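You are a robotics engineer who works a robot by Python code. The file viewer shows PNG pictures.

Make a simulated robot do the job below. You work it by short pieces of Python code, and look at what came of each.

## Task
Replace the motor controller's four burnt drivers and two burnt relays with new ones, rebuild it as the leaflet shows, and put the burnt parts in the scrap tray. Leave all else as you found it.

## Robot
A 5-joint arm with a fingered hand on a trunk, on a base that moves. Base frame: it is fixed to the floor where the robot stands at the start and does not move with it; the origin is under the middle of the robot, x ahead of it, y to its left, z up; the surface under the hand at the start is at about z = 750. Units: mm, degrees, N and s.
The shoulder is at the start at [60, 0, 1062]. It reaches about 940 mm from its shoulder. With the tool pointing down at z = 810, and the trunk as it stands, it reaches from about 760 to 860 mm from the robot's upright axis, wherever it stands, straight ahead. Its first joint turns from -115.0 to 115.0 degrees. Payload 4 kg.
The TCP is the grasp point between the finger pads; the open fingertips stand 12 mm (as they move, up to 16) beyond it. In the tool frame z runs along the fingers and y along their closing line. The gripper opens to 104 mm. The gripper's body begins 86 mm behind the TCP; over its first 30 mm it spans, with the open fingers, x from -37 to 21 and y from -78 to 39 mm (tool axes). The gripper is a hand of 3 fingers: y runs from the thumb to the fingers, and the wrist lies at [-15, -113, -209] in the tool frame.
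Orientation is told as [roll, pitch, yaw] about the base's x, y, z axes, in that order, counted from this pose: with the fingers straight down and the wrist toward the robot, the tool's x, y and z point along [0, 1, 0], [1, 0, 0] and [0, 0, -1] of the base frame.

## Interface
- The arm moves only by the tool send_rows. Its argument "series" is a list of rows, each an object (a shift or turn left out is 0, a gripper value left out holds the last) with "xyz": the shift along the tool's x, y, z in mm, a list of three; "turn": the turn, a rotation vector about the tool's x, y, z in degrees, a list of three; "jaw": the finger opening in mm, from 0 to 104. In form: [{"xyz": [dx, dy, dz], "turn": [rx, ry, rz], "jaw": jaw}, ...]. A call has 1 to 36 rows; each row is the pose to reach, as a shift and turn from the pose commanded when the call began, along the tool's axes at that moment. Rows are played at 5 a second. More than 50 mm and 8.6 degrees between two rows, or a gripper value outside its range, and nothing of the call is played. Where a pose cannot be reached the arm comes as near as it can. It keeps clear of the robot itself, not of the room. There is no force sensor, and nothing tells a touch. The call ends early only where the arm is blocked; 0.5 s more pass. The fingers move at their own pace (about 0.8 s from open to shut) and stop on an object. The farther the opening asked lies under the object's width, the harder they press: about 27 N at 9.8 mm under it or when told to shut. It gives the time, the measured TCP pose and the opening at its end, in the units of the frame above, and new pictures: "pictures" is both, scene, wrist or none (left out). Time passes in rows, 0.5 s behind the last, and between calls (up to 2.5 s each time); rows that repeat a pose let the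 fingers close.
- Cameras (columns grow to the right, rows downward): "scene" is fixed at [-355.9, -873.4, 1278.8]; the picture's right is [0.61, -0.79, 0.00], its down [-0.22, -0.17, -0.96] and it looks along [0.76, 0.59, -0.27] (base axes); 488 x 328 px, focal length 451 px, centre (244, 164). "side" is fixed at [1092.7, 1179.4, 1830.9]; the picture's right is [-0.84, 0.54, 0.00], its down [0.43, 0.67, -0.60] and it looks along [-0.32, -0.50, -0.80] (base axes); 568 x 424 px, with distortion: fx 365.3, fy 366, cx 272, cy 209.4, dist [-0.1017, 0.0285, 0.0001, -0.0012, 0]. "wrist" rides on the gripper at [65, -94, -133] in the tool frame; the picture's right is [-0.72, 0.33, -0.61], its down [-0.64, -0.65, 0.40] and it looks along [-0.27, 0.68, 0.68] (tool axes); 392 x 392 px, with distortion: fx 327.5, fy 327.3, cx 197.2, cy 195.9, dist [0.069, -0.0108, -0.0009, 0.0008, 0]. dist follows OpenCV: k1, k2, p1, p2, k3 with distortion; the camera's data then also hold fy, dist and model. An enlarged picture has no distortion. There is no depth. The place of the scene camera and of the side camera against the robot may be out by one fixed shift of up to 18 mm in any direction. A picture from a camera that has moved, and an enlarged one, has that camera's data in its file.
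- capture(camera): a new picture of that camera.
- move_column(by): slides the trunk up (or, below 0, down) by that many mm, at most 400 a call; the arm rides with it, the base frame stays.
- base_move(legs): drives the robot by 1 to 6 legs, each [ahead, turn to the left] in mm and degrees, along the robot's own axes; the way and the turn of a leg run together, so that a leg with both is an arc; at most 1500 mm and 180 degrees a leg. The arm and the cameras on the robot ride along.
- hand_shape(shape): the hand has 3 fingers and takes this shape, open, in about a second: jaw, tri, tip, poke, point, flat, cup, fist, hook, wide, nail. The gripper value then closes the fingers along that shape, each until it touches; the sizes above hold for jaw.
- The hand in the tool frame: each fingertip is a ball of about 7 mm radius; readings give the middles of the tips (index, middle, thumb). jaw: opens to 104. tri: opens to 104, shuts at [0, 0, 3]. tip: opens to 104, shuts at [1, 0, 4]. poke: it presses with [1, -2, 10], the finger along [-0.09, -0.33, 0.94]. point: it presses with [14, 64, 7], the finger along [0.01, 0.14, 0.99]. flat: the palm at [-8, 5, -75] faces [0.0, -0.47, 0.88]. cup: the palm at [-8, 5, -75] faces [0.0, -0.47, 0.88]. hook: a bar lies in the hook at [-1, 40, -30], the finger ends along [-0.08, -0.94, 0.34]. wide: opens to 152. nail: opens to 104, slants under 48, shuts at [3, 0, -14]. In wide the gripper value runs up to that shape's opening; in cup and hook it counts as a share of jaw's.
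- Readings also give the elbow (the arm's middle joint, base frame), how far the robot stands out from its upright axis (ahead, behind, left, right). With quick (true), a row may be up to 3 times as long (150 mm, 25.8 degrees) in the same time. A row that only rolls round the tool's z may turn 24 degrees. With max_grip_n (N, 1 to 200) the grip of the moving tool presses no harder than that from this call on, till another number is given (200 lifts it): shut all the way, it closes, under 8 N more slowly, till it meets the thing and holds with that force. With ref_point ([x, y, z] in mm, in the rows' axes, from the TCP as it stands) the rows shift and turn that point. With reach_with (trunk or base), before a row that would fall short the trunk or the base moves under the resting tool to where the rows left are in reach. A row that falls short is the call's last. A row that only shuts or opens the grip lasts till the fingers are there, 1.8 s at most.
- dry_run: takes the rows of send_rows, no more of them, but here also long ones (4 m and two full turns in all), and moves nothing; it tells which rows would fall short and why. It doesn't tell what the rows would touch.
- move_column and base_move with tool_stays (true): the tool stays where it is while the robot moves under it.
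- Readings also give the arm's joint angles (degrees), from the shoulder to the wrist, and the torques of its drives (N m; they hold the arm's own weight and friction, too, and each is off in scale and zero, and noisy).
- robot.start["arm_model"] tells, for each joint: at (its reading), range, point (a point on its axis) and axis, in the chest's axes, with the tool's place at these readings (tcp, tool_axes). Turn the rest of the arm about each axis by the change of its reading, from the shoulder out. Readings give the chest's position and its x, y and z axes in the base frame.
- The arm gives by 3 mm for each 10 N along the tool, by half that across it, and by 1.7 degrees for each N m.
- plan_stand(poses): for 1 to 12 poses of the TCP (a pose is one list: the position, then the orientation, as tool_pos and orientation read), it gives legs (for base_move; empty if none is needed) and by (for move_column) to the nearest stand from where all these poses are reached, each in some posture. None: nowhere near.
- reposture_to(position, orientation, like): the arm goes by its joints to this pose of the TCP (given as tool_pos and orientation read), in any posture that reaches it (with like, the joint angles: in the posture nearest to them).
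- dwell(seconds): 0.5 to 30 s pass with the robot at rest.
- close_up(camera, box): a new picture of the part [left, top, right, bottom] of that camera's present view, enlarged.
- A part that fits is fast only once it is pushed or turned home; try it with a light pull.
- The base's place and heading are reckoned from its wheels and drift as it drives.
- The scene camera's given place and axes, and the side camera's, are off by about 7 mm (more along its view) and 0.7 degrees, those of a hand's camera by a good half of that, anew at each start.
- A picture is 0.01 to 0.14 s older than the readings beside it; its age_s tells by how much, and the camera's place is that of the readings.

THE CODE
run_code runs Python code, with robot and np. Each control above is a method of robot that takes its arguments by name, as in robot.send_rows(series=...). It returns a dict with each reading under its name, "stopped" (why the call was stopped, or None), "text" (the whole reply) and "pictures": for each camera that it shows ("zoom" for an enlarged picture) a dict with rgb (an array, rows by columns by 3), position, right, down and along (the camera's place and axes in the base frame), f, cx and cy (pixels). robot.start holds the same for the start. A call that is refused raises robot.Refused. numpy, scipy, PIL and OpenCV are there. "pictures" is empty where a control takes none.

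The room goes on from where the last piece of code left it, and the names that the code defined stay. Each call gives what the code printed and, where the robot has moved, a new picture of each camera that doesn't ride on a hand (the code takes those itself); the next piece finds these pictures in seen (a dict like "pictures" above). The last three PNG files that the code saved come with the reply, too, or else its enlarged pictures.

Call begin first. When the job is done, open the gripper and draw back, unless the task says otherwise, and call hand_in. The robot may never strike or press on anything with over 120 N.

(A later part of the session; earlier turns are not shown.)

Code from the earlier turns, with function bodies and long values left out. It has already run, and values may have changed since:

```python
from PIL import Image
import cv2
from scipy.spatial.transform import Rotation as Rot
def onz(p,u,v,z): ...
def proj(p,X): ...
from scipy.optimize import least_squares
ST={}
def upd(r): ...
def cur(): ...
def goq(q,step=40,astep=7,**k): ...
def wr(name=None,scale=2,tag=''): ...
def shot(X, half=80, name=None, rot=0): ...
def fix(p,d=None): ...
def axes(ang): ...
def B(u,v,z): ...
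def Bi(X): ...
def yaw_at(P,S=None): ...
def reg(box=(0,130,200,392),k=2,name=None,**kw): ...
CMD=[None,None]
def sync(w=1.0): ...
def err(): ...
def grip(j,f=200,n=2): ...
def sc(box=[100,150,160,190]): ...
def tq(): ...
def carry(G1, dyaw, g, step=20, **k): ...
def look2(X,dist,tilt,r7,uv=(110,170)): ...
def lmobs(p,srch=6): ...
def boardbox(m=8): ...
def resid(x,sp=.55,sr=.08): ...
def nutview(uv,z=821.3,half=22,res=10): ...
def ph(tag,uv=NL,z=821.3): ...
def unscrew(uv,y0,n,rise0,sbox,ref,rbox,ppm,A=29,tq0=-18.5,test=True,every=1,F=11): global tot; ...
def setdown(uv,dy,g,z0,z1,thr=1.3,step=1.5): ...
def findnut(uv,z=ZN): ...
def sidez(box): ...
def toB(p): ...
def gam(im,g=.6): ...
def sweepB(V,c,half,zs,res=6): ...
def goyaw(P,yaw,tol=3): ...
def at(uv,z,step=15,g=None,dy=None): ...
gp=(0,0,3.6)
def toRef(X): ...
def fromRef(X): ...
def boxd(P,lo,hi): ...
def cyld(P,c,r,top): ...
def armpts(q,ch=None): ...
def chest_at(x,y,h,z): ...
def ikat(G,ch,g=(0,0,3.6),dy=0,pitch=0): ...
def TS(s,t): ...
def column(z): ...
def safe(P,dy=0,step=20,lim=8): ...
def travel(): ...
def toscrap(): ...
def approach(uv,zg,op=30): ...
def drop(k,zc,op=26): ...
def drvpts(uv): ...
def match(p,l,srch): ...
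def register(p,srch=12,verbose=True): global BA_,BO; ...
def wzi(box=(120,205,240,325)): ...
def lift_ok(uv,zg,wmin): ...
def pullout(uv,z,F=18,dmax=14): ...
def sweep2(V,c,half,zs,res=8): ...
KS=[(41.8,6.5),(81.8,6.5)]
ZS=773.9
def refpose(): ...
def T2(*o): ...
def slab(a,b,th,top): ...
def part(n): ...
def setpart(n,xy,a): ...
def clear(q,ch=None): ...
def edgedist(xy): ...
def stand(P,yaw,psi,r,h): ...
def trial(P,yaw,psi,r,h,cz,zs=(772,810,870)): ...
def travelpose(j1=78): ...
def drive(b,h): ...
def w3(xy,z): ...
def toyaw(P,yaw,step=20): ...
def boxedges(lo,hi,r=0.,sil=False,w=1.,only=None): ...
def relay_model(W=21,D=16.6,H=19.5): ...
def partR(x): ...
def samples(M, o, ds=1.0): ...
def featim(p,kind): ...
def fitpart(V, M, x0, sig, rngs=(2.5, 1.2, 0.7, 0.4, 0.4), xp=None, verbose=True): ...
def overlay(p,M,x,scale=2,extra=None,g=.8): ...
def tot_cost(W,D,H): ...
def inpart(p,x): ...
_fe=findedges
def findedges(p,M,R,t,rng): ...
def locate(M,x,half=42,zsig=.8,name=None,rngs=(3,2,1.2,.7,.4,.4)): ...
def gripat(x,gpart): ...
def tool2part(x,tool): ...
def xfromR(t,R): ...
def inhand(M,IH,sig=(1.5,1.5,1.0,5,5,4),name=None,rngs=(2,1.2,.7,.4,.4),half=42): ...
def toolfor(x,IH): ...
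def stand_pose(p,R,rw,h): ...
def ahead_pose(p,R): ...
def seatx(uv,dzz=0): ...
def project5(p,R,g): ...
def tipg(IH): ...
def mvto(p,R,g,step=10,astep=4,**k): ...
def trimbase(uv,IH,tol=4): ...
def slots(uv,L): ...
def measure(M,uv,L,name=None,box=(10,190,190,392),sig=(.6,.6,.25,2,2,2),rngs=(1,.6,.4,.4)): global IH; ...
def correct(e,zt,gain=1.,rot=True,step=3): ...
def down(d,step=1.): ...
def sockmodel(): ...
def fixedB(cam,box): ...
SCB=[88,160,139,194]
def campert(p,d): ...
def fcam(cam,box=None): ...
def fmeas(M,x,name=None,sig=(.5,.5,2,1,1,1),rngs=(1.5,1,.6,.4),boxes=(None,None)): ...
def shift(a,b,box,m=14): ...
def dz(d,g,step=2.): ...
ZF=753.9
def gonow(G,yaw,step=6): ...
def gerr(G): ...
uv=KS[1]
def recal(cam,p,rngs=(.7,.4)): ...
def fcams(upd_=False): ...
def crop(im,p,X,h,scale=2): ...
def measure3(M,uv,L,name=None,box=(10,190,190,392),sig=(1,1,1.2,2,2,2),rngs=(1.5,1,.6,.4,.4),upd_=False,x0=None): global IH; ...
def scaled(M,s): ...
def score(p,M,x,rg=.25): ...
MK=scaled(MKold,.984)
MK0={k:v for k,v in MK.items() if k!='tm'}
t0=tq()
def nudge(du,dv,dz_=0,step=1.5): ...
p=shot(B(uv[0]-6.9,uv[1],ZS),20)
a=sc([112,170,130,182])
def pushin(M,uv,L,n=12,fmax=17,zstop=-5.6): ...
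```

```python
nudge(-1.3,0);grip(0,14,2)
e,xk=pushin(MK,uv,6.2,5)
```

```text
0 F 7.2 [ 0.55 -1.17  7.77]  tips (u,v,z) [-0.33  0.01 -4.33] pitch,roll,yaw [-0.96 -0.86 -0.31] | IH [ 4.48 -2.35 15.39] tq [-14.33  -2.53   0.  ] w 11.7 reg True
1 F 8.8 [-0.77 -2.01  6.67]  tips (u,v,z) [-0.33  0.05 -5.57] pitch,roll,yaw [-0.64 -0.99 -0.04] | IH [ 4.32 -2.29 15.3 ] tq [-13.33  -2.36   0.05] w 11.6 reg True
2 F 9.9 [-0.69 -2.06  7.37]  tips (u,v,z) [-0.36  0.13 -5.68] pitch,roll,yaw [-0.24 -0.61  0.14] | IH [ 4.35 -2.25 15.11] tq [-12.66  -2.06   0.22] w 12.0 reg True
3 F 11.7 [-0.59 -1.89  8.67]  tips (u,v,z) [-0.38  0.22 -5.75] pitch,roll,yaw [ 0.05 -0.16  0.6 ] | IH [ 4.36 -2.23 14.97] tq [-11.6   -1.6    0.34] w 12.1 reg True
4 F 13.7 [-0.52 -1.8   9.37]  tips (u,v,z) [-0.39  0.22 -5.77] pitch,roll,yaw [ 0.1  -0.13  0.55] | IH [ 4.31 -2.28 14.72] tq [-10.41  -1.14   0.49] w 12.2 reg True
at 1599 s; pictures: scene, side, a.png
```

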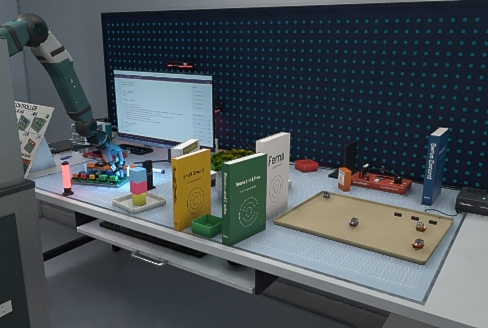

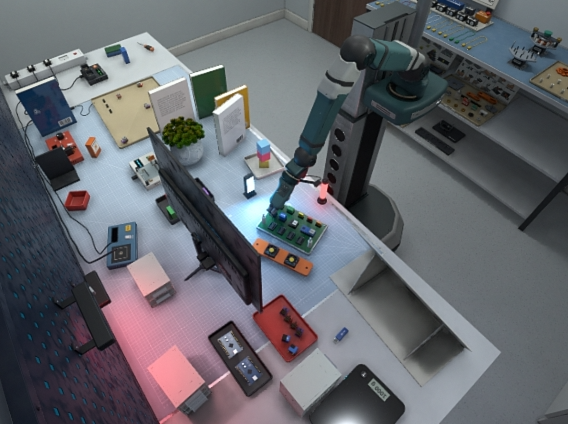

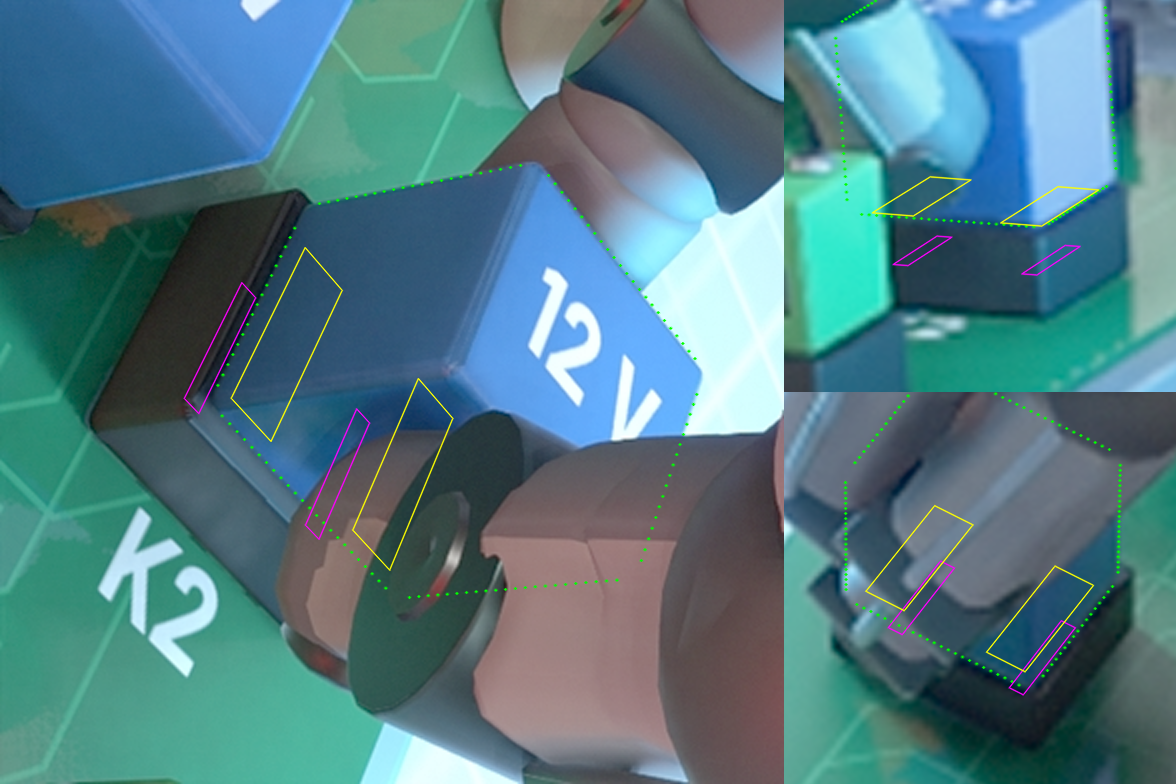

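```python
down(-7.5,2.);print('F %.1f'%((tq()[0]-t0[0])/.6));grip(27,14,3);down(-10,4);down(-45,10);sync()
gk=np.array([2.3,0.,10.1])
def shape(s):
    upd(robot.hand_shape(shape=s));upd(robot.dwell(seconds=.5))
def poke(uv,ztop,fmax=20,dy=0,rb=None,box=None):
    carry(B(uv[0],uv[1],ztop+25),dy,gk,10);sync();carry(B(uv[0],uv[1],ztop+4),dy,gk,6)
    d=B(uv[0],uv[1],ztop+4)-(cur()[0]+cur()[1]@gk);mvto(CMD[0]+d,CMD[1],gk,3);t0=tq();ref=sc(box or SCB).copy()
    for i in range(11):
        dz(-2,gk);F=(tq()[0]-t0[0])/.6
        print('  F %.1f'%F,Bi(cur()[0]+cur()[1]@(np.array(ST['fingertips'][0])+[0,0,7])),shift(ref,sc(box or SCB),rb) if rb else '')
        if F>fmax:break
    mvto(CMD[0]+[0,0,2*i+4],CMD[1],gk,3);mvto(CMD[0]+[0,0,30],CMD[1],gk,10);sync()
    if rb:print('  after',shift(ref,sc(box or SCB),rb))
shape('poke');sync()
poke((81.8,6.5),793.6,rb=(318,108,348,140))
qs,qd=fcams(True)
for k in KS: print(fitpart([qs,qd],MK0,np.r_[k,ZS,0,0,90],[.5,.5,1,1,1,1],rngs=(.8,.6,.4),verbose=False))
Image.fromarray(cv2.resize(gam(qs['rgb'],.6),None,fx=2,fy=2,interpolation=cv2.INTER_CUBIC)).save('a.png');p=shot(B(62,6.5,785),70,'b.png')
```

```text
F 1.3
  F -0.6 [ 81.5    7.9  795.15] [0.03 0.06 1.  ]
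  F 2.1 [ 81.09   7.01 793.94] [0.02 0.06 1.  ]
  F 4.6 [ 81.69   6.19 793.55] [0.02 0.04 1.  ]
  F 6.8 [ 79.23   5.39 795.95] [-0.01  0.01  1.  ]
  F 10.1 [ 82.05   5.53 794.95] [0.03 0.01 1.  ]
  F 14.3 [ 81.94   6.91 795.15] [0.03 0.03 1.  ]
  F 17.3 [ 81.82   6.9  795.15] [-0.01  0.04  1.  ]
  F 21.2 [ 81.51   6.92 794.03] [-0.06  0.04  1.  ]
  after [-0.05 -0.46  0.99]
   recal scene [0.07 0.06]
   recal side [-0.04  0.  ]
[ 41.73   6.26 774.13   0.04   0.25  89.8 ]
[ 81.49   6.62 774.27  -0.43  -0.4   89.87]
at 1617 s; pictures: scene, side, a.png, b.png
```

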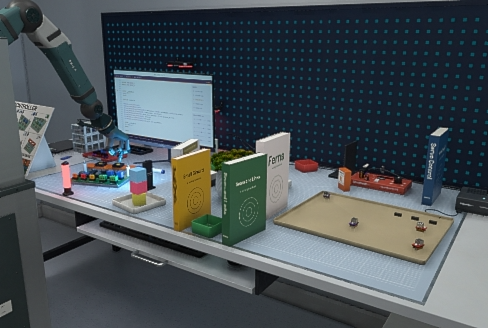

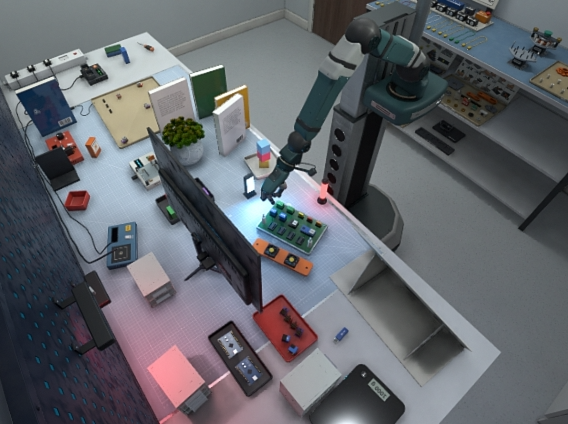

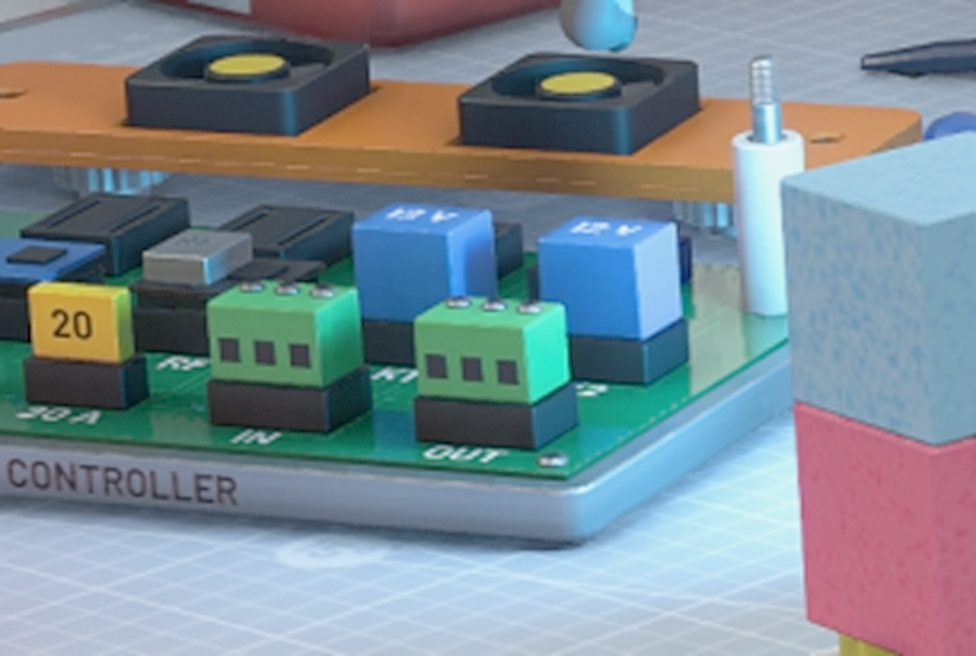

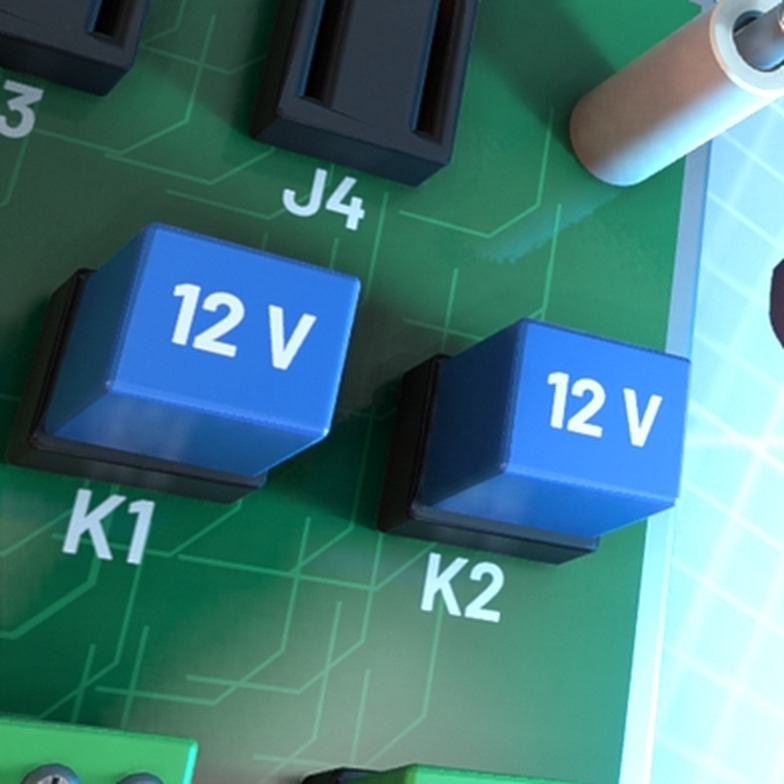

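```python
carry(B(30,10,900),0,gp,20);shape('tip');grip(28,10,3);sync();reg((0,130,220,392),2)
P,yw=part('P1');print(P,yw);b=trial(P,yw,0,640,100,1130,zs=(765,860,1050))
def toTray(b,h=None):
    travelpose(78);print('edge',edgedist(b));drive(b,h)
toTray(b)
```

```text
reg n=9 err med 0.02 max 0.06 BO [601.92 634.    -0.04] ang 31.13 tilt [ 0.06 -0.07] TCP [ 29.23   8.38 902.54] ori [  0.34  -0.18 -18.63]
[ 894.47 -299.34] 3.3646483064206656
base [ 266.88 -411.06] 100 edge 326
    765 [96.63 60.59 88.83 -6.42 -0.  ] 0.0 {}
    860 [96.63 48.19 93.6   1.2  -0.  ] 0.0 {}
    1050 [96.63 29.62 90.17 23.21 -0.  ] 0.0 {}
edge 325.9931441925892
legs [[0.0, 1.27247922880656], [-846.6028378694165, 0.0]]
base [269.8, -429.3, 104.0] wanted [ 266.88 -411.06] None
at 1630 s; pictures: scene, side, 2127_zoom.png, 2128_zoom.png, 2129_zoom.png
```

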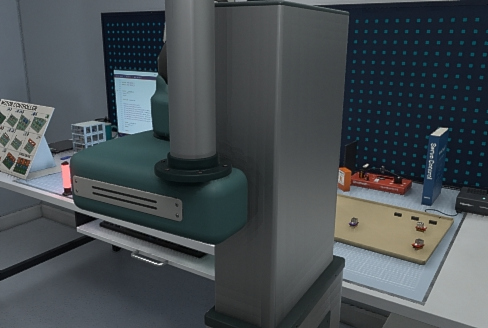

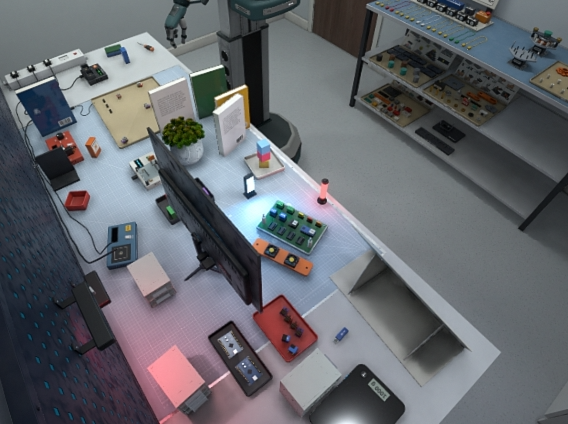

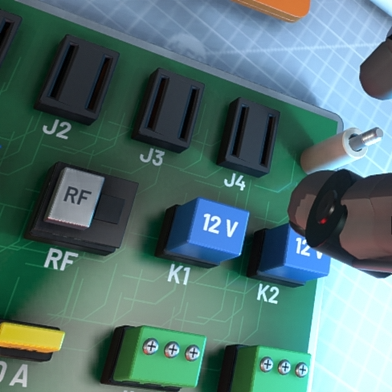

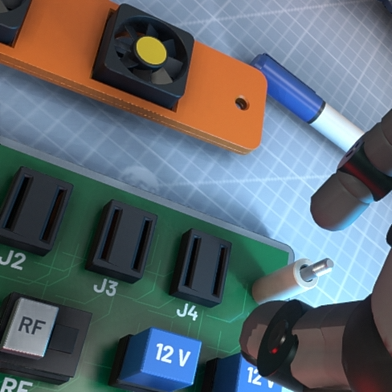

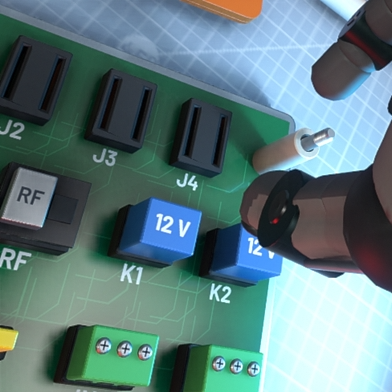

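```python
goq([101,18,0,117,0,8,0]);sync();print(cur()[0])
print(safe(w3(P+[-20,-20],1000),0,25));column(1130);print(safe(w3(P+[-10,-15],860),0,20))
p=fix(wr('a.png'));print(proj(p,w3(P,770))*2)
q=fix(shot(w3(P,766),40,'b.png'))
```

```text
[ 784.3 -332.6 1118.2]
{}
{}
[[194.05 541.39]]
at 1637 s; pictures: scene, side, a.png, b.png
```

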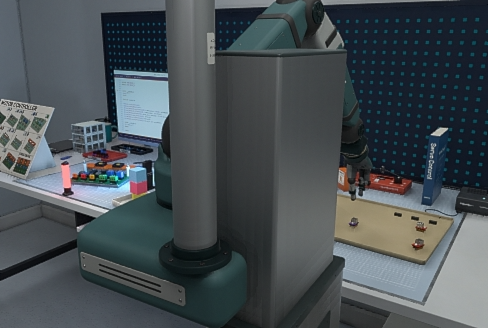

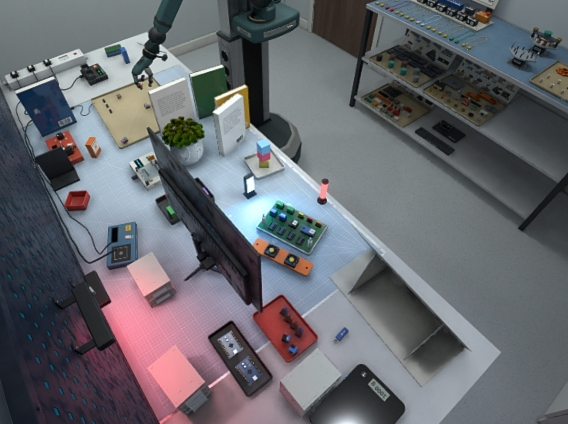

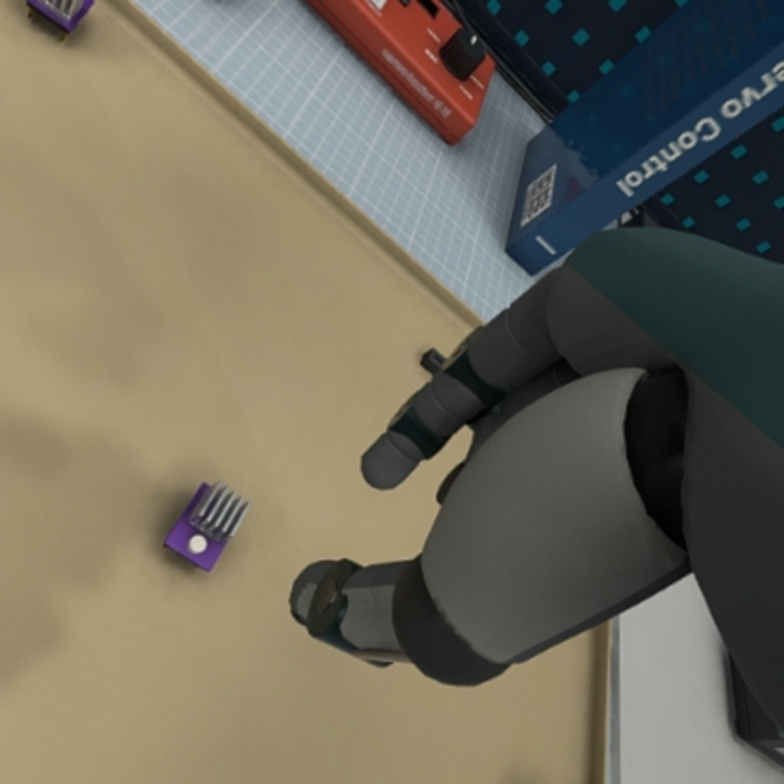

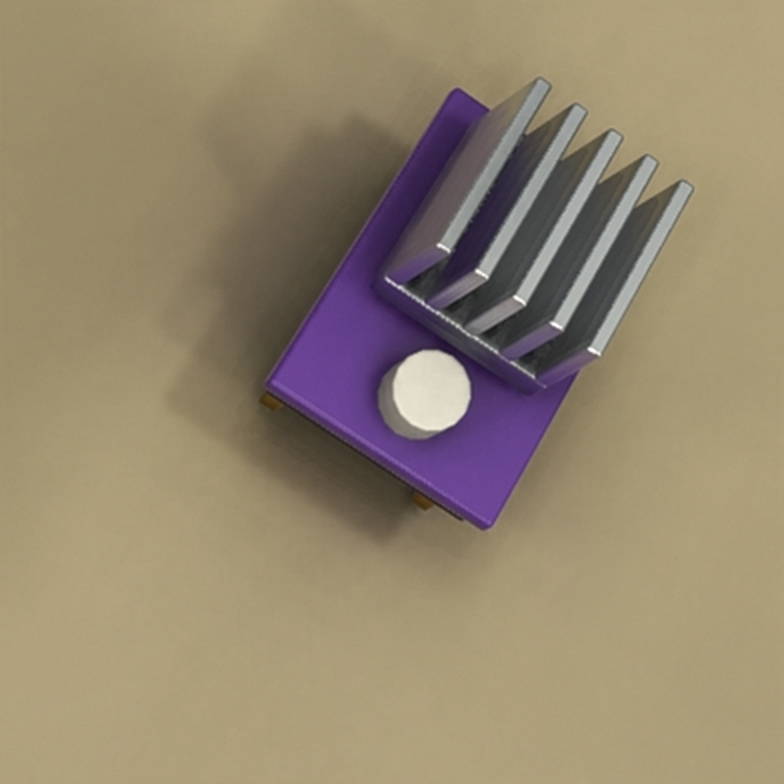

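```python
X=onz(q,433/2,390/2,ZF+6+7.1);Xh=onz(q,565/2,213/2,ZF+6+16.1);yw=np.degrees(np.arctan2(*(Xh-X)[1::-1]));print(X,Xh,yw)
c=X[:2]+8.8*np.array([np.cos(np.radians(yw)),np.sin(np.radians(yw))]);xd=np.r_[c,ZF+6,0,0,yw];print(xd)
VD=[q]
for off,z,dy in[((0,0),815,0),((-45,-10),800,0),((-10,25),810,22),((0,-25),810,-22),((-20,-50),800,0),((0,0),795,0)]:
    safe(w3(c+off,z),dy,15);upd(robot.dwell(seconds=.5));VD.append(fix(shot(xd[:3]+[0,0,6],42)))
Image.fromarray(np.vstack([np.hstack([gam(v['rgb'],.7) for v in VD[1:4]]),np.hstack([gam(v['rgb'],.7) for v in VD[4:7]])])).save('a.png')
```

```text
[ 896.3  -301.62  767.  ] [ 909.13 -299.88  776.  ] 7.71768654147216
[ 905.02 -300.44  759.9     0.      0.      7.72]
at 1649 s; pictures: scene, side, a.png
```

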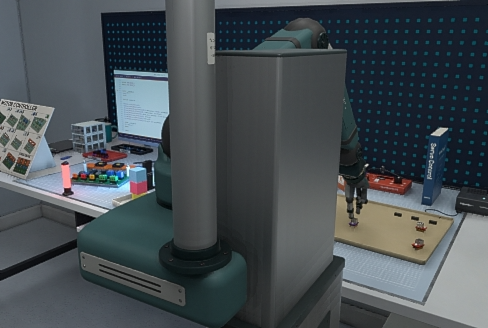

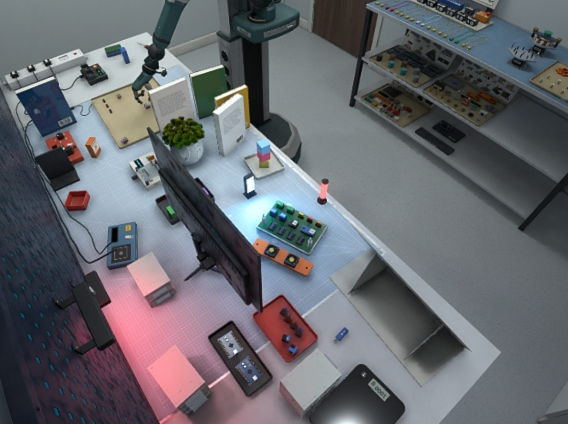

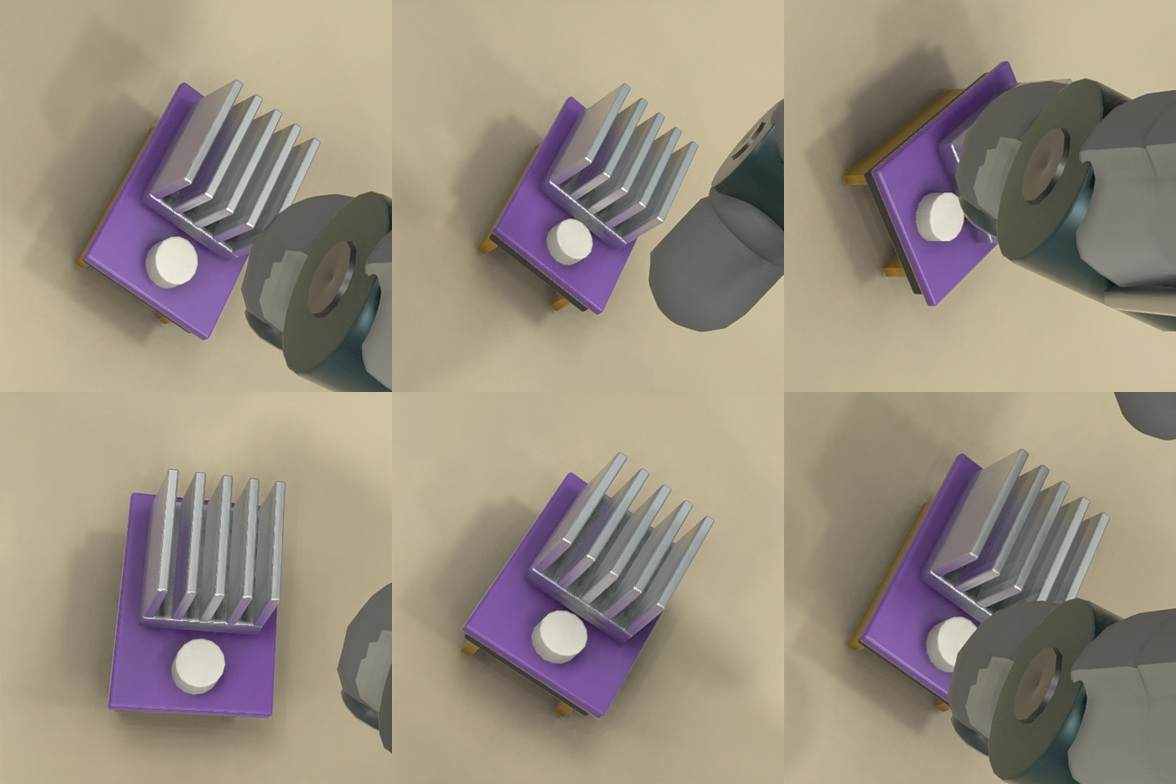

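```python
def fmask(p,tips=None):
    P_,R_=p['tool'];tips=np.array(tips if tips is not None else p.get('st',ST)['fingertips'],float);H,W=p['rgb'].shape[:2];m=np.ones((H,W),'u1')
    T=tips[2]
    for t,r in[(0,7.3),(.07,8),(.15,8.5),(.25,9.6),(.33,11),(.42,12.3),(.55,12),(.7,13),(.85,14),(1,16)]:
        X=P_+R_@(T+np.array([1.,-7,-60])*t);u=proj(p,X)[0];rr=r*p['f']/np.linalg.norm(X-p['position'])
        cv2.circle(m,(int(u[0]),int(u[1])),int(rr*1.05),0,-1)
    p['mask']=m;return p
D0=dict(w=10,l=13.8,zt=4.4,zb=2.8,fp=3.4,ft=.6,v0=-3.7,v1=12.1,hz=16.1,tv=-8.8,tr=2.9,tz=7.1,bu=6.9,bt=.8,bl=10.8,bz=-6,hw=9,hl=12.8)
def mkD(d):
    E=[];Bx=[];lo,hi=(-d['w'],-d['l'],d['zb']),(d['w'],d['l'],d['zt']);Bx.append((lo,hi));E+=boxedges(lo,hi,.25,True)
    for k in range(-2,3):
        lo,hi=(k*d['fp']-d['ft'],d['v0'],d['zt']+2),(k*d['fp']+d['ft'],d['v1'],d['hz']);Bx.append((np.array(lo)-[.25,0,2],np.array(hi)+[.25,0,0]))
        E+=boxedges(lo,hi,.15,True,only=lambda a,b:a[2]>=0 and b[2]>=0)
    N=12
    for k in range(N):
        a0,a1=2*np.pi*k/N,2*np.pi*(k+1)/N;A=np.array([d['tr']*np.cos(a0),d['tv']+d['tr']*np.sin(a0),d['tz']]);Bq=np.array([d['tr']*np.cos(a1),d['tv']+d['tr']*np.sin(a1),d['tz']])
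        E.append((A,Bq,np.array([np.cos((a0+a1)/2),np.sin((a0+a1)/2),0]),np.array([0,0,1.]),0,True,1.))
    bl=[]
    for s in(-1,1):
        lo,hi=(s*d['bu']-d['bt'],-d['bl'],d['bz']),(s*d['bu']+d['bt'],d['bl'],0);bl.append((lo,hi));E+=boxedges(lo,hi,.05,True,only=lambda a,b:a[2]<=0 and b[2]<=0)
    lo,hi=(-d['hw'],-d['hl'],0),(d['hw'],d['hl'],d['zb']);Bx.append((lo,hi));E+=boxedges(lo,hi,.1,True,w=.6,only=lambda a,b:a[2]<0 or b[2]<0)
    return dict(boxes=Bx,edges=E,blades=bl,feat='rgb',thr=2)
for v in VD:fmask(v)
MD=mkD(D0);x=xd.copy();x[5]=4
x=fitpart(VD,MD,x,[4,4,1,.01,.01,6],rngs=(2,1.2,.7,.5))
def showv(V,M,xs,name):
    ims=[]
    for v,x in zip(V,xs):
        im=overlay(v,M,x,1.5,g=.7)
        if 'mask' in v:
            cs,_=cv2.findContours(cv2.resize(1-v['mask'],None,fx=1.5,fy=1.5),cv2.RETR_EXTERNAL,cv2.CHAIN_APPROX_SIMPLE);cv2.drawContours(im,cs,-1,(255,0,0),1)
        ims.append(im)
    Image.fromarray(np.vstack([np.hstack(ims[:3]),np.hstack(ims[3:6])])).save(name)
showv(VD[1:],MD,[x]*6,'a.png')
```

```text
fit [ 905.43 -300.74  759.72   -0.     -0.      6.8 ] n 896 inl 595 sd [0.09 0.03 0.14 0.01 0.01 0.14]
at 1649 s; pictures: a.png
```

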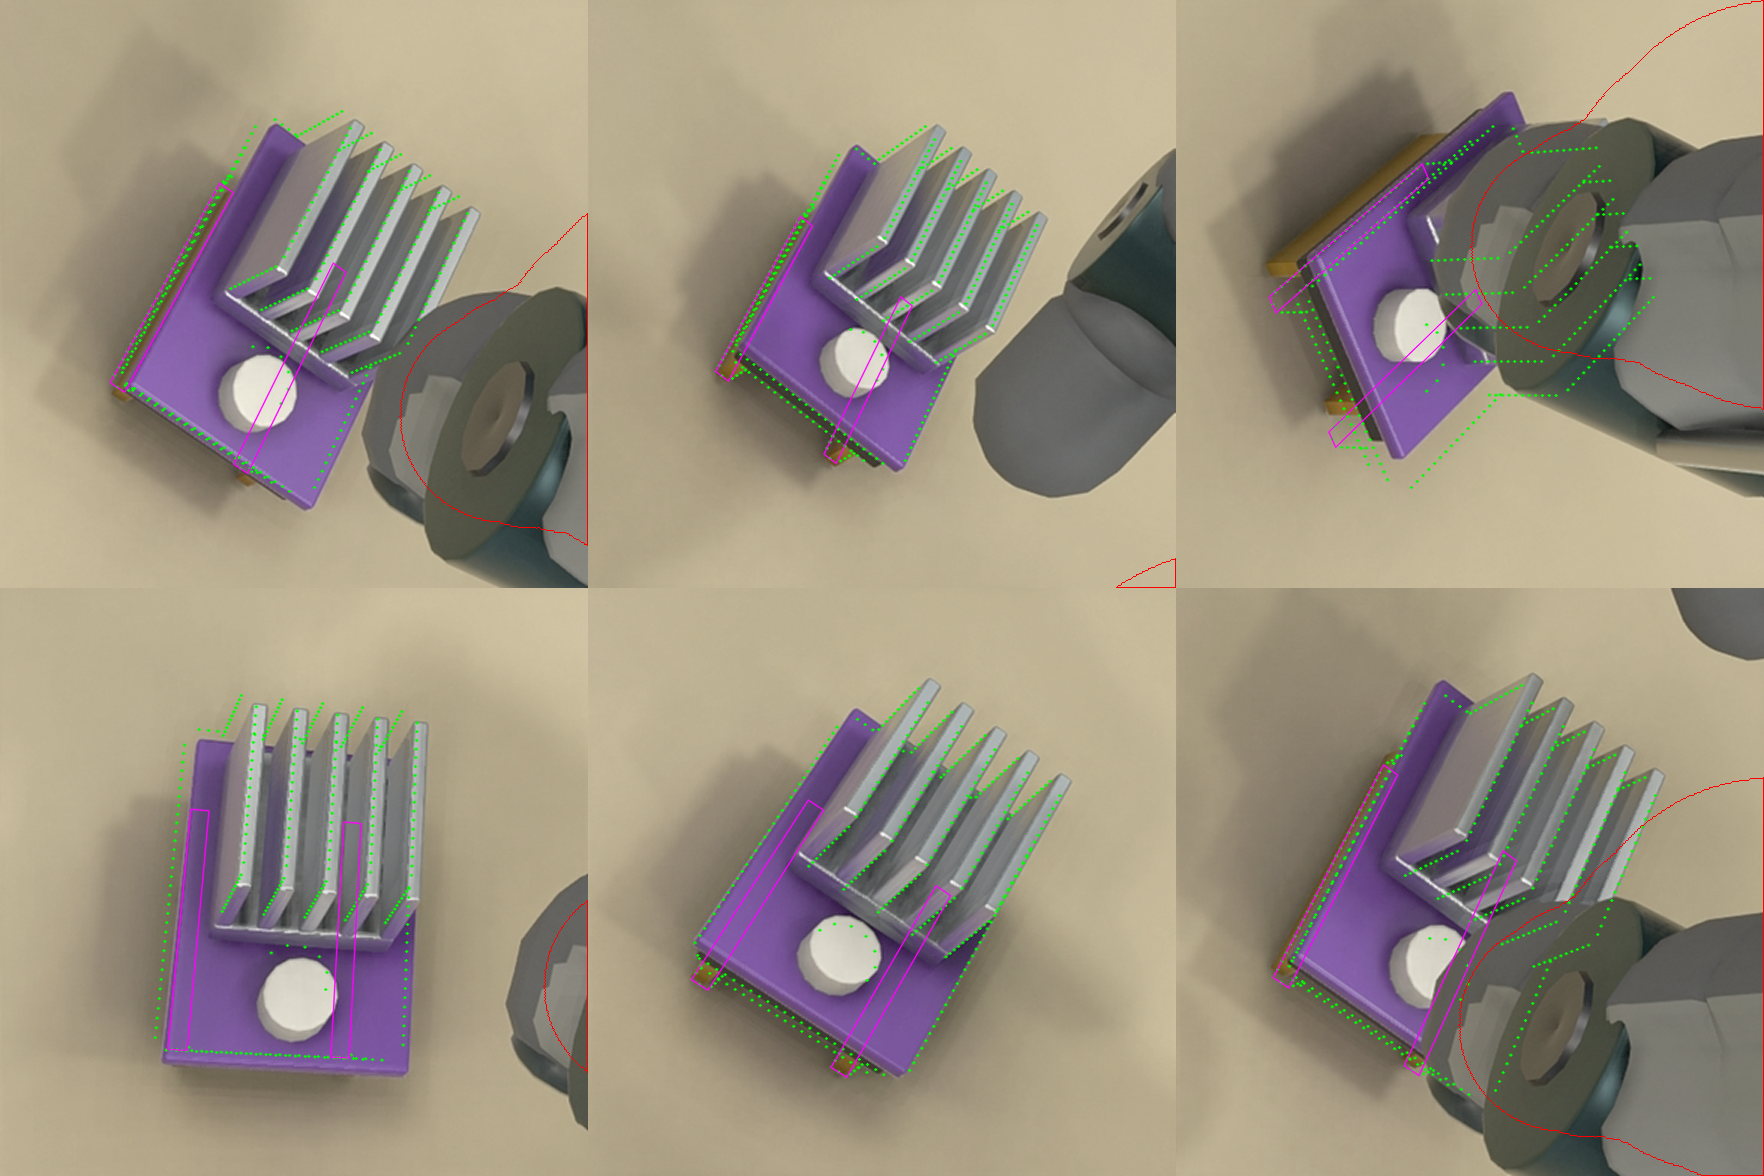

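```python
def fmask(p,tips=None):
    P_,R_=p['tool'];tips=np.array(tips if tips is not None else p.get('st',ST)['fingertips'],float);H,W=p['rgb'].shape[:2];m=np.ones((H,W),'u1')
    T=tips[2]
    for off,r in[((0,0,2),8),((0,1,-4),9.2),((0,0,-9),9.2),((0,-2,-16),10),((1,-3,-24),12.8),((1,-5,-35),12),((1,-6,-45),13),((1,-7,-60),16)]:
        X=P_+R_@(T+np.array(off));u=proj(p,X)[0];rr=r*p['f']/np.linalg.norm(X-p['position'])
        cv2.circle(m,(int(u[0]),int(u[1])),int(rr*1.05),0,-1)
    p['mask']=m;return p
for v in VD:fmask(v)
KP=lambda d:dict(bl=(-d['w']+.1,d['l']-.1,d['zt']-.1),fl=(-d['w']+.1,-d['l']+.1,d['zt']-.1),fr=(d['w']-.1,-d['l']+.1,d['zt']-.3),b1=(-2*d['fp'],d['v1'],d['hz']),b5=(2*d['fp'],d['v1'],d['hz']),f1=(-2*d['fp'],d['v0'],d['hz']),f5=(2*d['fp'],d['v0'],d['hz']),t=(0,d['tv'],d['tz']))
OB=[dict(bl=(277,123),fl=(127,385),fr=(312,508),b1=(357,122),b5=(474,210),f1=(283,271),t=(265,388)),
dict(bl=(857,144),fl=(738,350),fr=(902,470),b1=(938,126),b5=(1041,214),f1=(883,239),f5=(991,329),t=(860,358)),
dict(bl=(1510,92),fl=(1311,262),fr=(1400,458),t=(1420,325)),
dict(bl=(199,741),fl=(165,1058),fr=(408,1073),b1=(260,705),b5=(421,723),f1=(244,885),f5=(413,899),t=(302,992)),
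dict(bl=(857,709),fl=(699,938),fr=(904,1074),b1=(935,681),b5=(1065,776),f1=(850,812),f5=(991,909),t=(845,950)),
dict(bl=(1443,681),fl=(1293,957),b1=(1536,676),b5=(1658,771),f1=(1461,833))]
V=VD[1:];keys=list(D0);sigD=np.array([.15,.15,.01,.4,.2,.15,.5,.5,.7,.5,.3,.5,.2,.15,.5,.6,.6,.8])
def unpack(z):
    d={k:D0[k]+z[i] for i,k in enumerate(keys)};n=len(keys);xs=[x+np.r_[z[n+4+6*i:n+4+6*i+6]]+np.r_[z[n:n+3],0,0,z[n+3]] for i in range(6)];return d,xs
prior=lambda z:np.r_[z[:18]/sigD,z[18:22]/5,z[22:]/np.tile([1.2,1.2,1.2,.35,.35,.35],6)]
def resP(z):
    d,xs=unpack(z);K=KP(d);r=[]
    for i,(v,o) in enumerate(zip(V,OB)):
        for k,u in o.items(): r+=list((proj(v,xs[i][:3]+partR(xs[i])@K[k])[0]-((np.array(u)-[588*(i%3),588*(i//3)]+.5)/1.5-.5))/1.2)
    return np.r_[r,prior(z)]
z=least_squares(resP,np.zeros(18+4+36)).x;d,xs=unpack(z);print({k:round(v,2) for k,v in d.items()});print(np.array(xs))
def edgepts(M,o,spec):
    out=[]
    for j,t in spec:
        A,Bq,n1,n2,r,sil,w=M['edges'][j];dd=(Bq-A)/np.linalg.norm(Bq-A);v=o-(A+Bq)/2;v/=np.linalg.norm(v);n=np.cross(dd,v);n/=np.linalg.norm(n);n*=np.sign(n@(n1+n2)) or 1
        out.append(A+(Bq-A)*t+r*n)
    return np.array(out)
for rg in(.6,.4,.3):
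    d,xs=unpack(z);M=mkD(d);obs=[]
    AA=np.array([e[0] for e in M['edges']]);BB=np.array([e[1] for e in M['edges']])
    for v,xx in zip(V,xs):
        Pp,U,N,w,ppm=_fe(v,M,partR(xx),xx[:3],rg);DD=BB-AA;t=(((Pp[:,None]-AA)*DD).sum(2)/(DD*DD).sum(1)).clip(0,1);dist=np.linalg.norm(AA+t[...,None]*DD-Pp[:,None],axis=2);j=dist.argmin(1);tt=t[np.arange(len(j)),j]
        obs.append((j,tt,Pp-(AA[j]+tt[:,None]*DD[j]),U,N,w,ppm))
    def resE(z):
        d,xs=unpack(z);M=mkD(d);AA=np.array([e[0] for e in M['edges']]);BB=np.array([e[1] for e in M['edges']]);r=[]
        for v,xx,(j,tt,off,U,N,w,ppm) in zip(V,xs,obs):
            Pp=AA[j]+tt[:,None]*(BB[j]-AA[j])+off;e=((proj(v,Pp@partR(xx).T+xx[:3])-U)*N).sum(1)/ppm*w/(.05+.12*rg);r.append(e/(1+e**2)**.25*.6)
        return np.r_[np.concatenate(r),resP(z)]
    s=least_squares(resE,z,max_nfev=12);z=s.x
d,xs=unpack(z);print({k:round(float(v),2) for k,v in d.items()});print(np.array(xs));MD=mkD(d);showv(V,MD,xs,'a.png')
```

```text
{'w': np.float64(9.91), 'l': np.float64(13.93), 'zt': np.float64(4.4), 'zb': np.float64(2.8), 'fp': np.float64(3.39), 'ft': np.float64(0.6), 'v0': np.float64(-3.69), 'v1': np.float64(11.86), 'hz': np.float64(16.34), 'tv': np.float64(-8.74), 'tr': np.float64(2.9), 'tz': np.float64(7.17), 'bu': np.float64(6.9), 'bt': np.float64(0.8), 'bl': np.float64(10.8), 'bz': np.float64(-6.0), 'hw': np.float64(9.0), 'hl': np.float64(12.8)}
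[[ 904.55 -301.39  760.59    0.08   -0.03    6.27]
 [ 904.05 -300.64  761.43    0.11   -0.16    6.43]
 [ 906.   -298.1   760.09    0.12   -0.15    6.52]
 [ 904.16 -301.62  760.05   -0.01   -0.03    6.3 ]
 [ 905.37 -300.64  760.73    0.08   -0.04    6.12]
 [ 905.4  -299.97  760.91   -0.01    0.02    6.12]]
{'w': 9.88, 'l': 13.93, 'zt': 4.4, 'zb': 3.02, 'fp': 3.38, 'ft': 0.64, 'v0': -3.99, 'v1': 11.74, 'hz': 16.41, 'tv': -8.91, 'tr': 3.06, 'tz': 7.36, 'bu': 6.93, 'bt': 0.71, 'bl': 10.87, 'bz': -6.37, 'hw': 8.86, 'hl': 12.59}
[[ 904.23 -301.2   761.17   -0.06   -0.14    6.2 ]
 [ 904.13 -300.62  761.52    0.05   -0.03    6.06]
 [ 905.51 -297.76  760.83    0.19   -0.25    6.18]
 [ 904.14 -301.58  760.26   -0.01   -0.49    6.32]
 [ 904.83 -300.58  761.5    -0.08   -0.23    6.11]
 [ 905.4  -299.9   761.07    0.01   -0.04    6.05]]
at 1649 s; pictures: a.png
```

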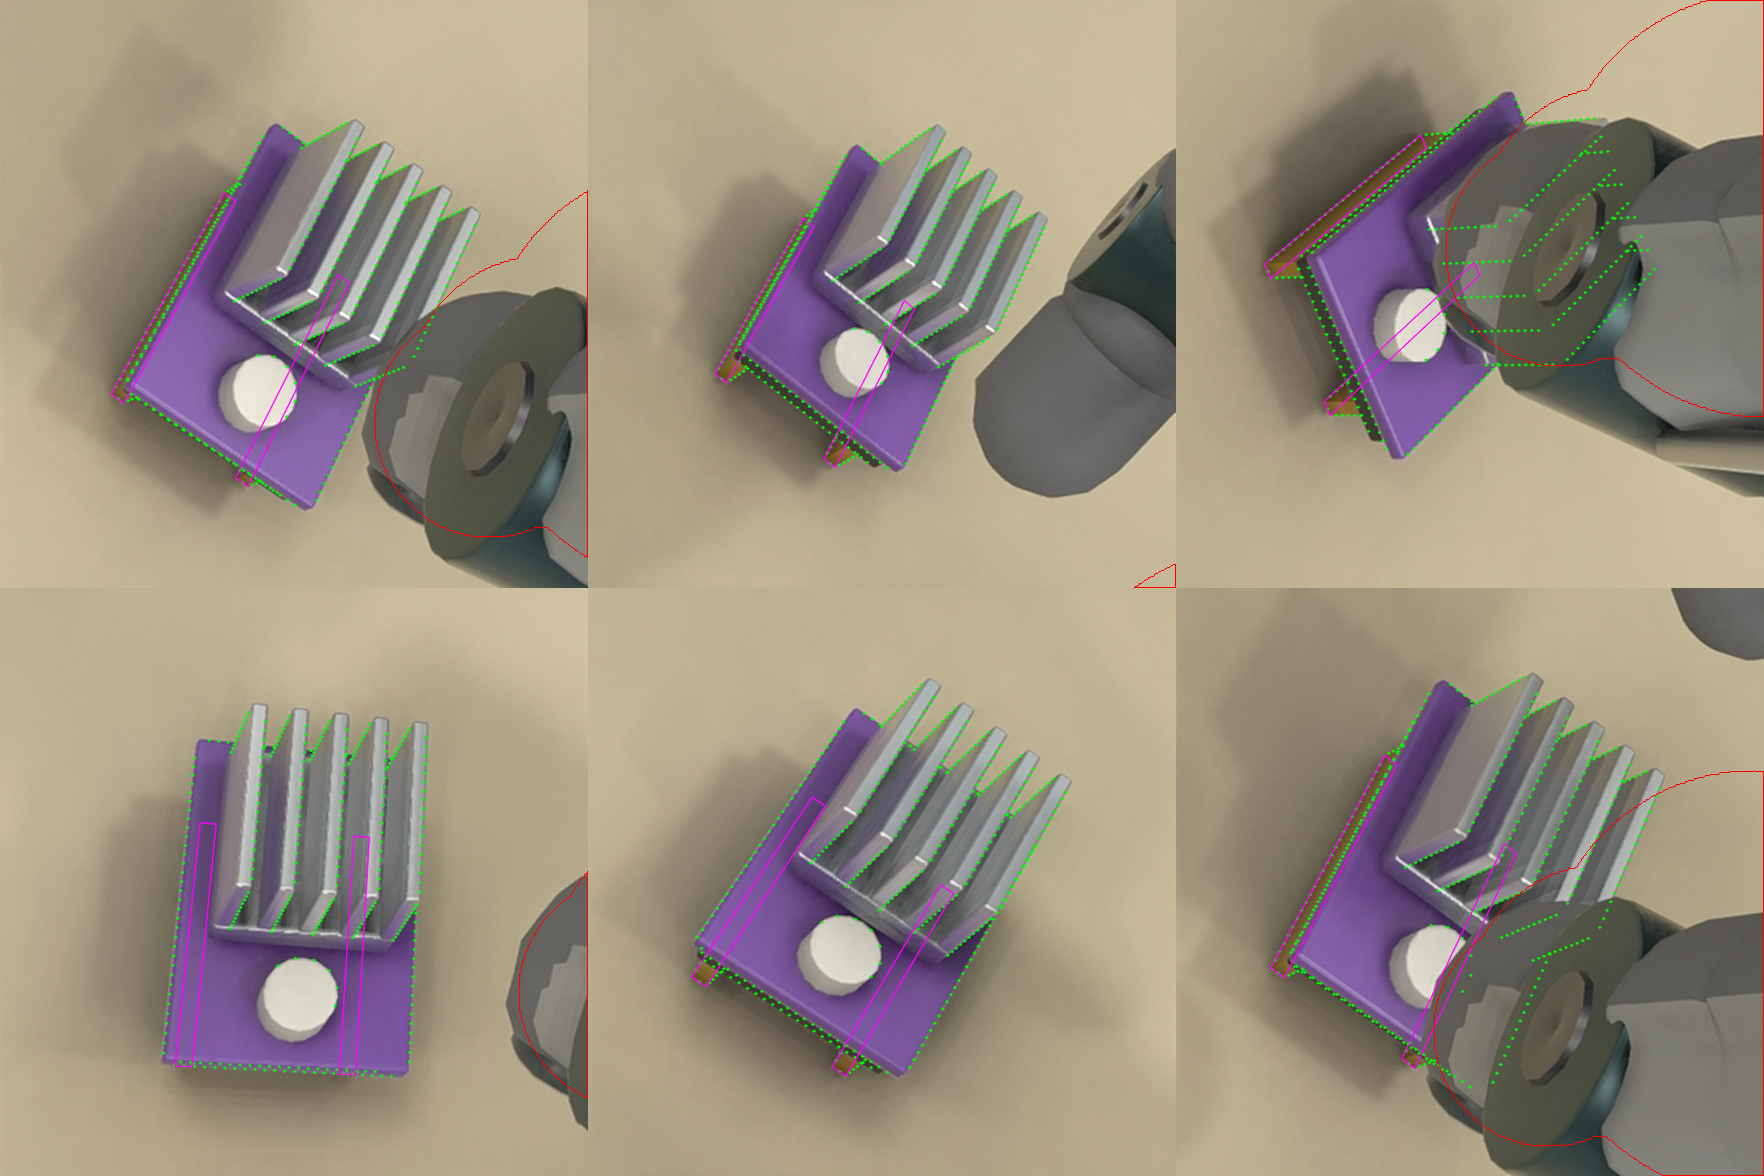

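```python
DD_=dict(d)
for k in('zt','zb','hz','tz','bz'):DD_[k]+=.37
MD=mkD(DD_);GD=(0,3.9,13.8)
def locD(x,name=None,rngs=(2,1.2,.7,.4,.3),half=42,zsig=.8,asig=.01):
    p=fmask(fix(shot(x[:3]+[0,0,6],half)));best=None
    e1,e2=axes(x[5])
    # fins repeat every 3.4 mm: try several starts and keep the best
    for du,dv in[(0,0),(2.5,0),(-2.5,0),(0,2.5),(0,-2.5)]:
        x0=x.copy();x0[:3]+=du*e1+dv*e2;y=fitpart([p],MD,x0,[6,6,zsig,asig,asig,8],rngs=rngs,verbose=False);s=score(p,MD,y,.3)
        if best is None or s>best[0]:best=(s,y)
        if s>.72:break
    print('  locD',best[1],'score %.2f'%best[0])
    if name:Image.fromarray(overlay(p,MD,best[1])).save(name)
    return best[1],p
x=np.r_[905.4,-299.9,760.7,0,0,6.1];print('psi',x[5]-yaw_at(x))
x,_=locD(x)
G=gripat(x,GD);gonow(G+[0,0,18],x[5],6)
x,_=locD(x,'a.png');G=gripat(x,GD);e=gerr(G+[0,0,18]);print(e)
Gc=CMD[0]+CMD[1]@np.array(gp)+e+[0,0,-18];gonow(Gc+[0,0,18],x[5]);gonow(Gc+[0,0,1],x[5],4)
x,_=locD(x,'b.png',rngs=(1.2,.7,.4,.3));G=gripat(x,GD);print(gerr(G),ST['fingertips'],tq())
```

```text
psi 1.0138497760536884
  locD [ 905.45 -299.93  760.6     0.     -0.      6.09] score 0.57
  locD [ 904.79 -300.75  761.15    0.     -0.      6.07] score 0.53
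[-0.24 -0.4   1.85]
  locD [ 905.85 -300.91  761.13    0.     -0.      6.04] score 0.46
[ 0.12  0.24 -1.28] [[0.0, 20.9, 3.7], [-8.5, -4.2, -47.3], [-0.6, -21.0, 2.7]] [-20.57  -5.4   -0.6 ]
at 1651 s; pictures: scene, side, a.png, b.png
```

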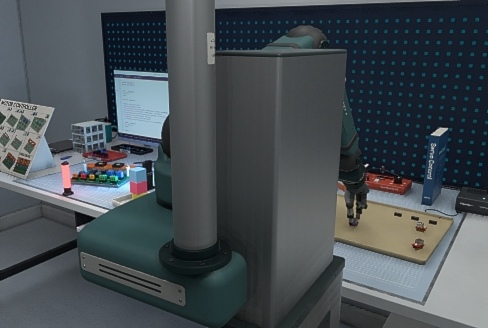

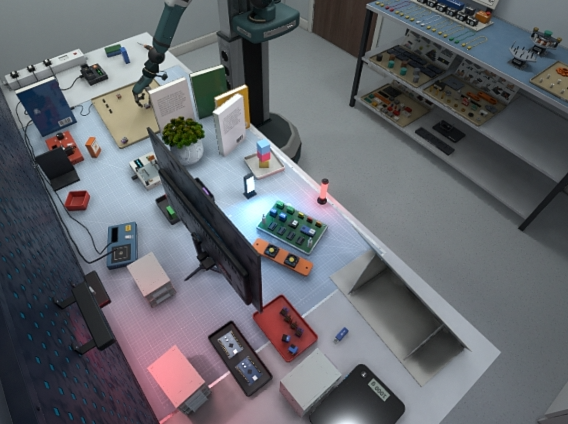

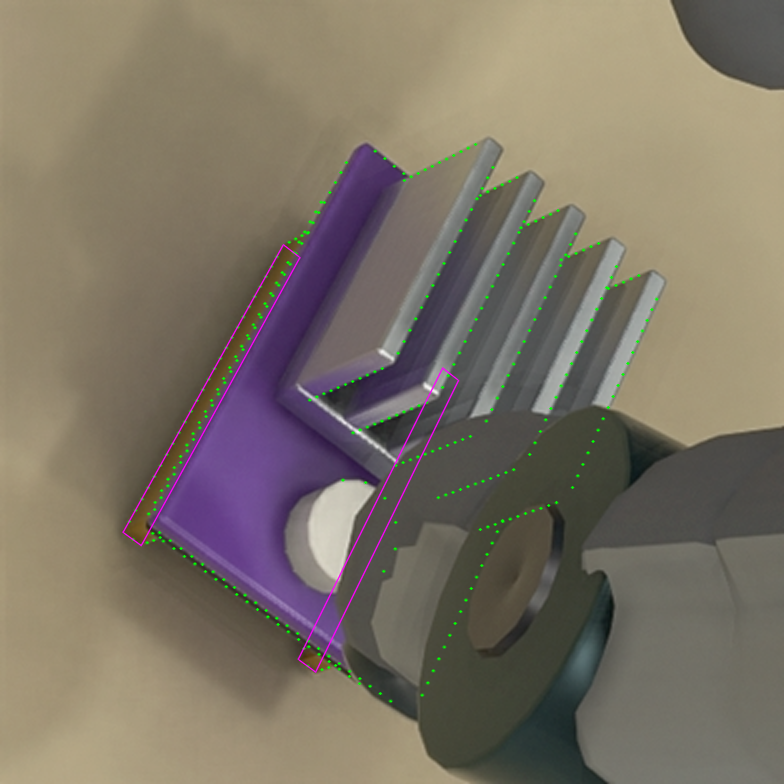

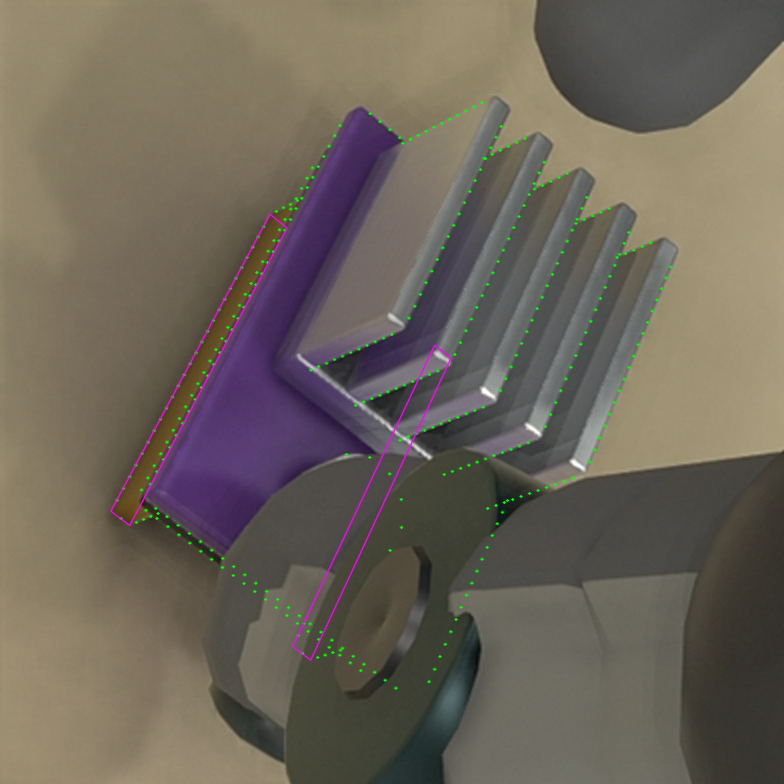

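```python
def inhandD(IH,name=None,sig=(1.5,1.5,1.0,5,5,4),rngs=(2,1.2,.7,.4,.3)):
    P_,R_=cur();x=xfromR(P_+R_@IH[0],R_@IH[1]);p=fmask(fix(shot(x[:3]+[0,0,6],42)));best=None;e1,e2=axes(x[5])
    for du,dv,dp in[(0,0,0),(0,1.5,5),(0,-1.5,-5),(0,2,0),(0,-2,0),(1.5,0,0),(-1.5,0,0)]:
        x0=x.copy();x0[:3]+=du*e1+dv*e2;x0[3]+=dp;y=fitpart([p],MD,x0,sig,rngs=rngs,verbose=False);s=score(p,MD,y,.3)
        if best is None or s>best[0]+.02:best=(s,y)
    x=best[1]
    if name:Image.fromarray(overlay(p,MD,x)).save(name)
    t,Q=tool2part(x,p['tool']);print('  x',x,'score %.2f'%best[0],'| in hand',t,'tilt',np.degrees(Rot.from_matrix(Q@np.diag([-1,1,-1])).as_rotvec()),'w',ST['gripper_width']);return (t,Q),x
gonow(Gc+[0,0,-.3],x[5],2);print(gerr(G),tq())
IH=tool2part(x,cur());print(IH[0])
grip(0,10,4);print(ST['gripper_width'],ST['fingertips'],tq())
IH,x1=inhandD(IH,'a.png')
mvto(CMD[0]+[0,0,8],CMD[1],gp,3)
IH,x1=inhandD(IH,'b.png')
```

```text
[ 0.92 -0.06  0.92] [-20.08  -5.39  -0.6 ]
[-0.   -2.99 16.48]
14.9 [[1.4, 13.2, 2.7], [-9.2, -3.7, -56.9], [0.0, -13.0, 2.6]] [-20.27  -5.26  -0.55]
  x [ 905.27 -299.99  761.09   -0.34    0.02    7.75] score 0.44 | in hand [ 0.97 -3.5  16.6 ] tilt [ 0.43  0.72 -1.75] w 14.9
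  x [ 906.36 -299.55  768.67   -0.58    0.08    6.62] score 0.45 | in hand [ 1.18 -3.08 16.81] tilt [ 0.68  0.78 -0.63] w 14.7
at 1654 s; pictures: scene, side, a.png, b.png
```

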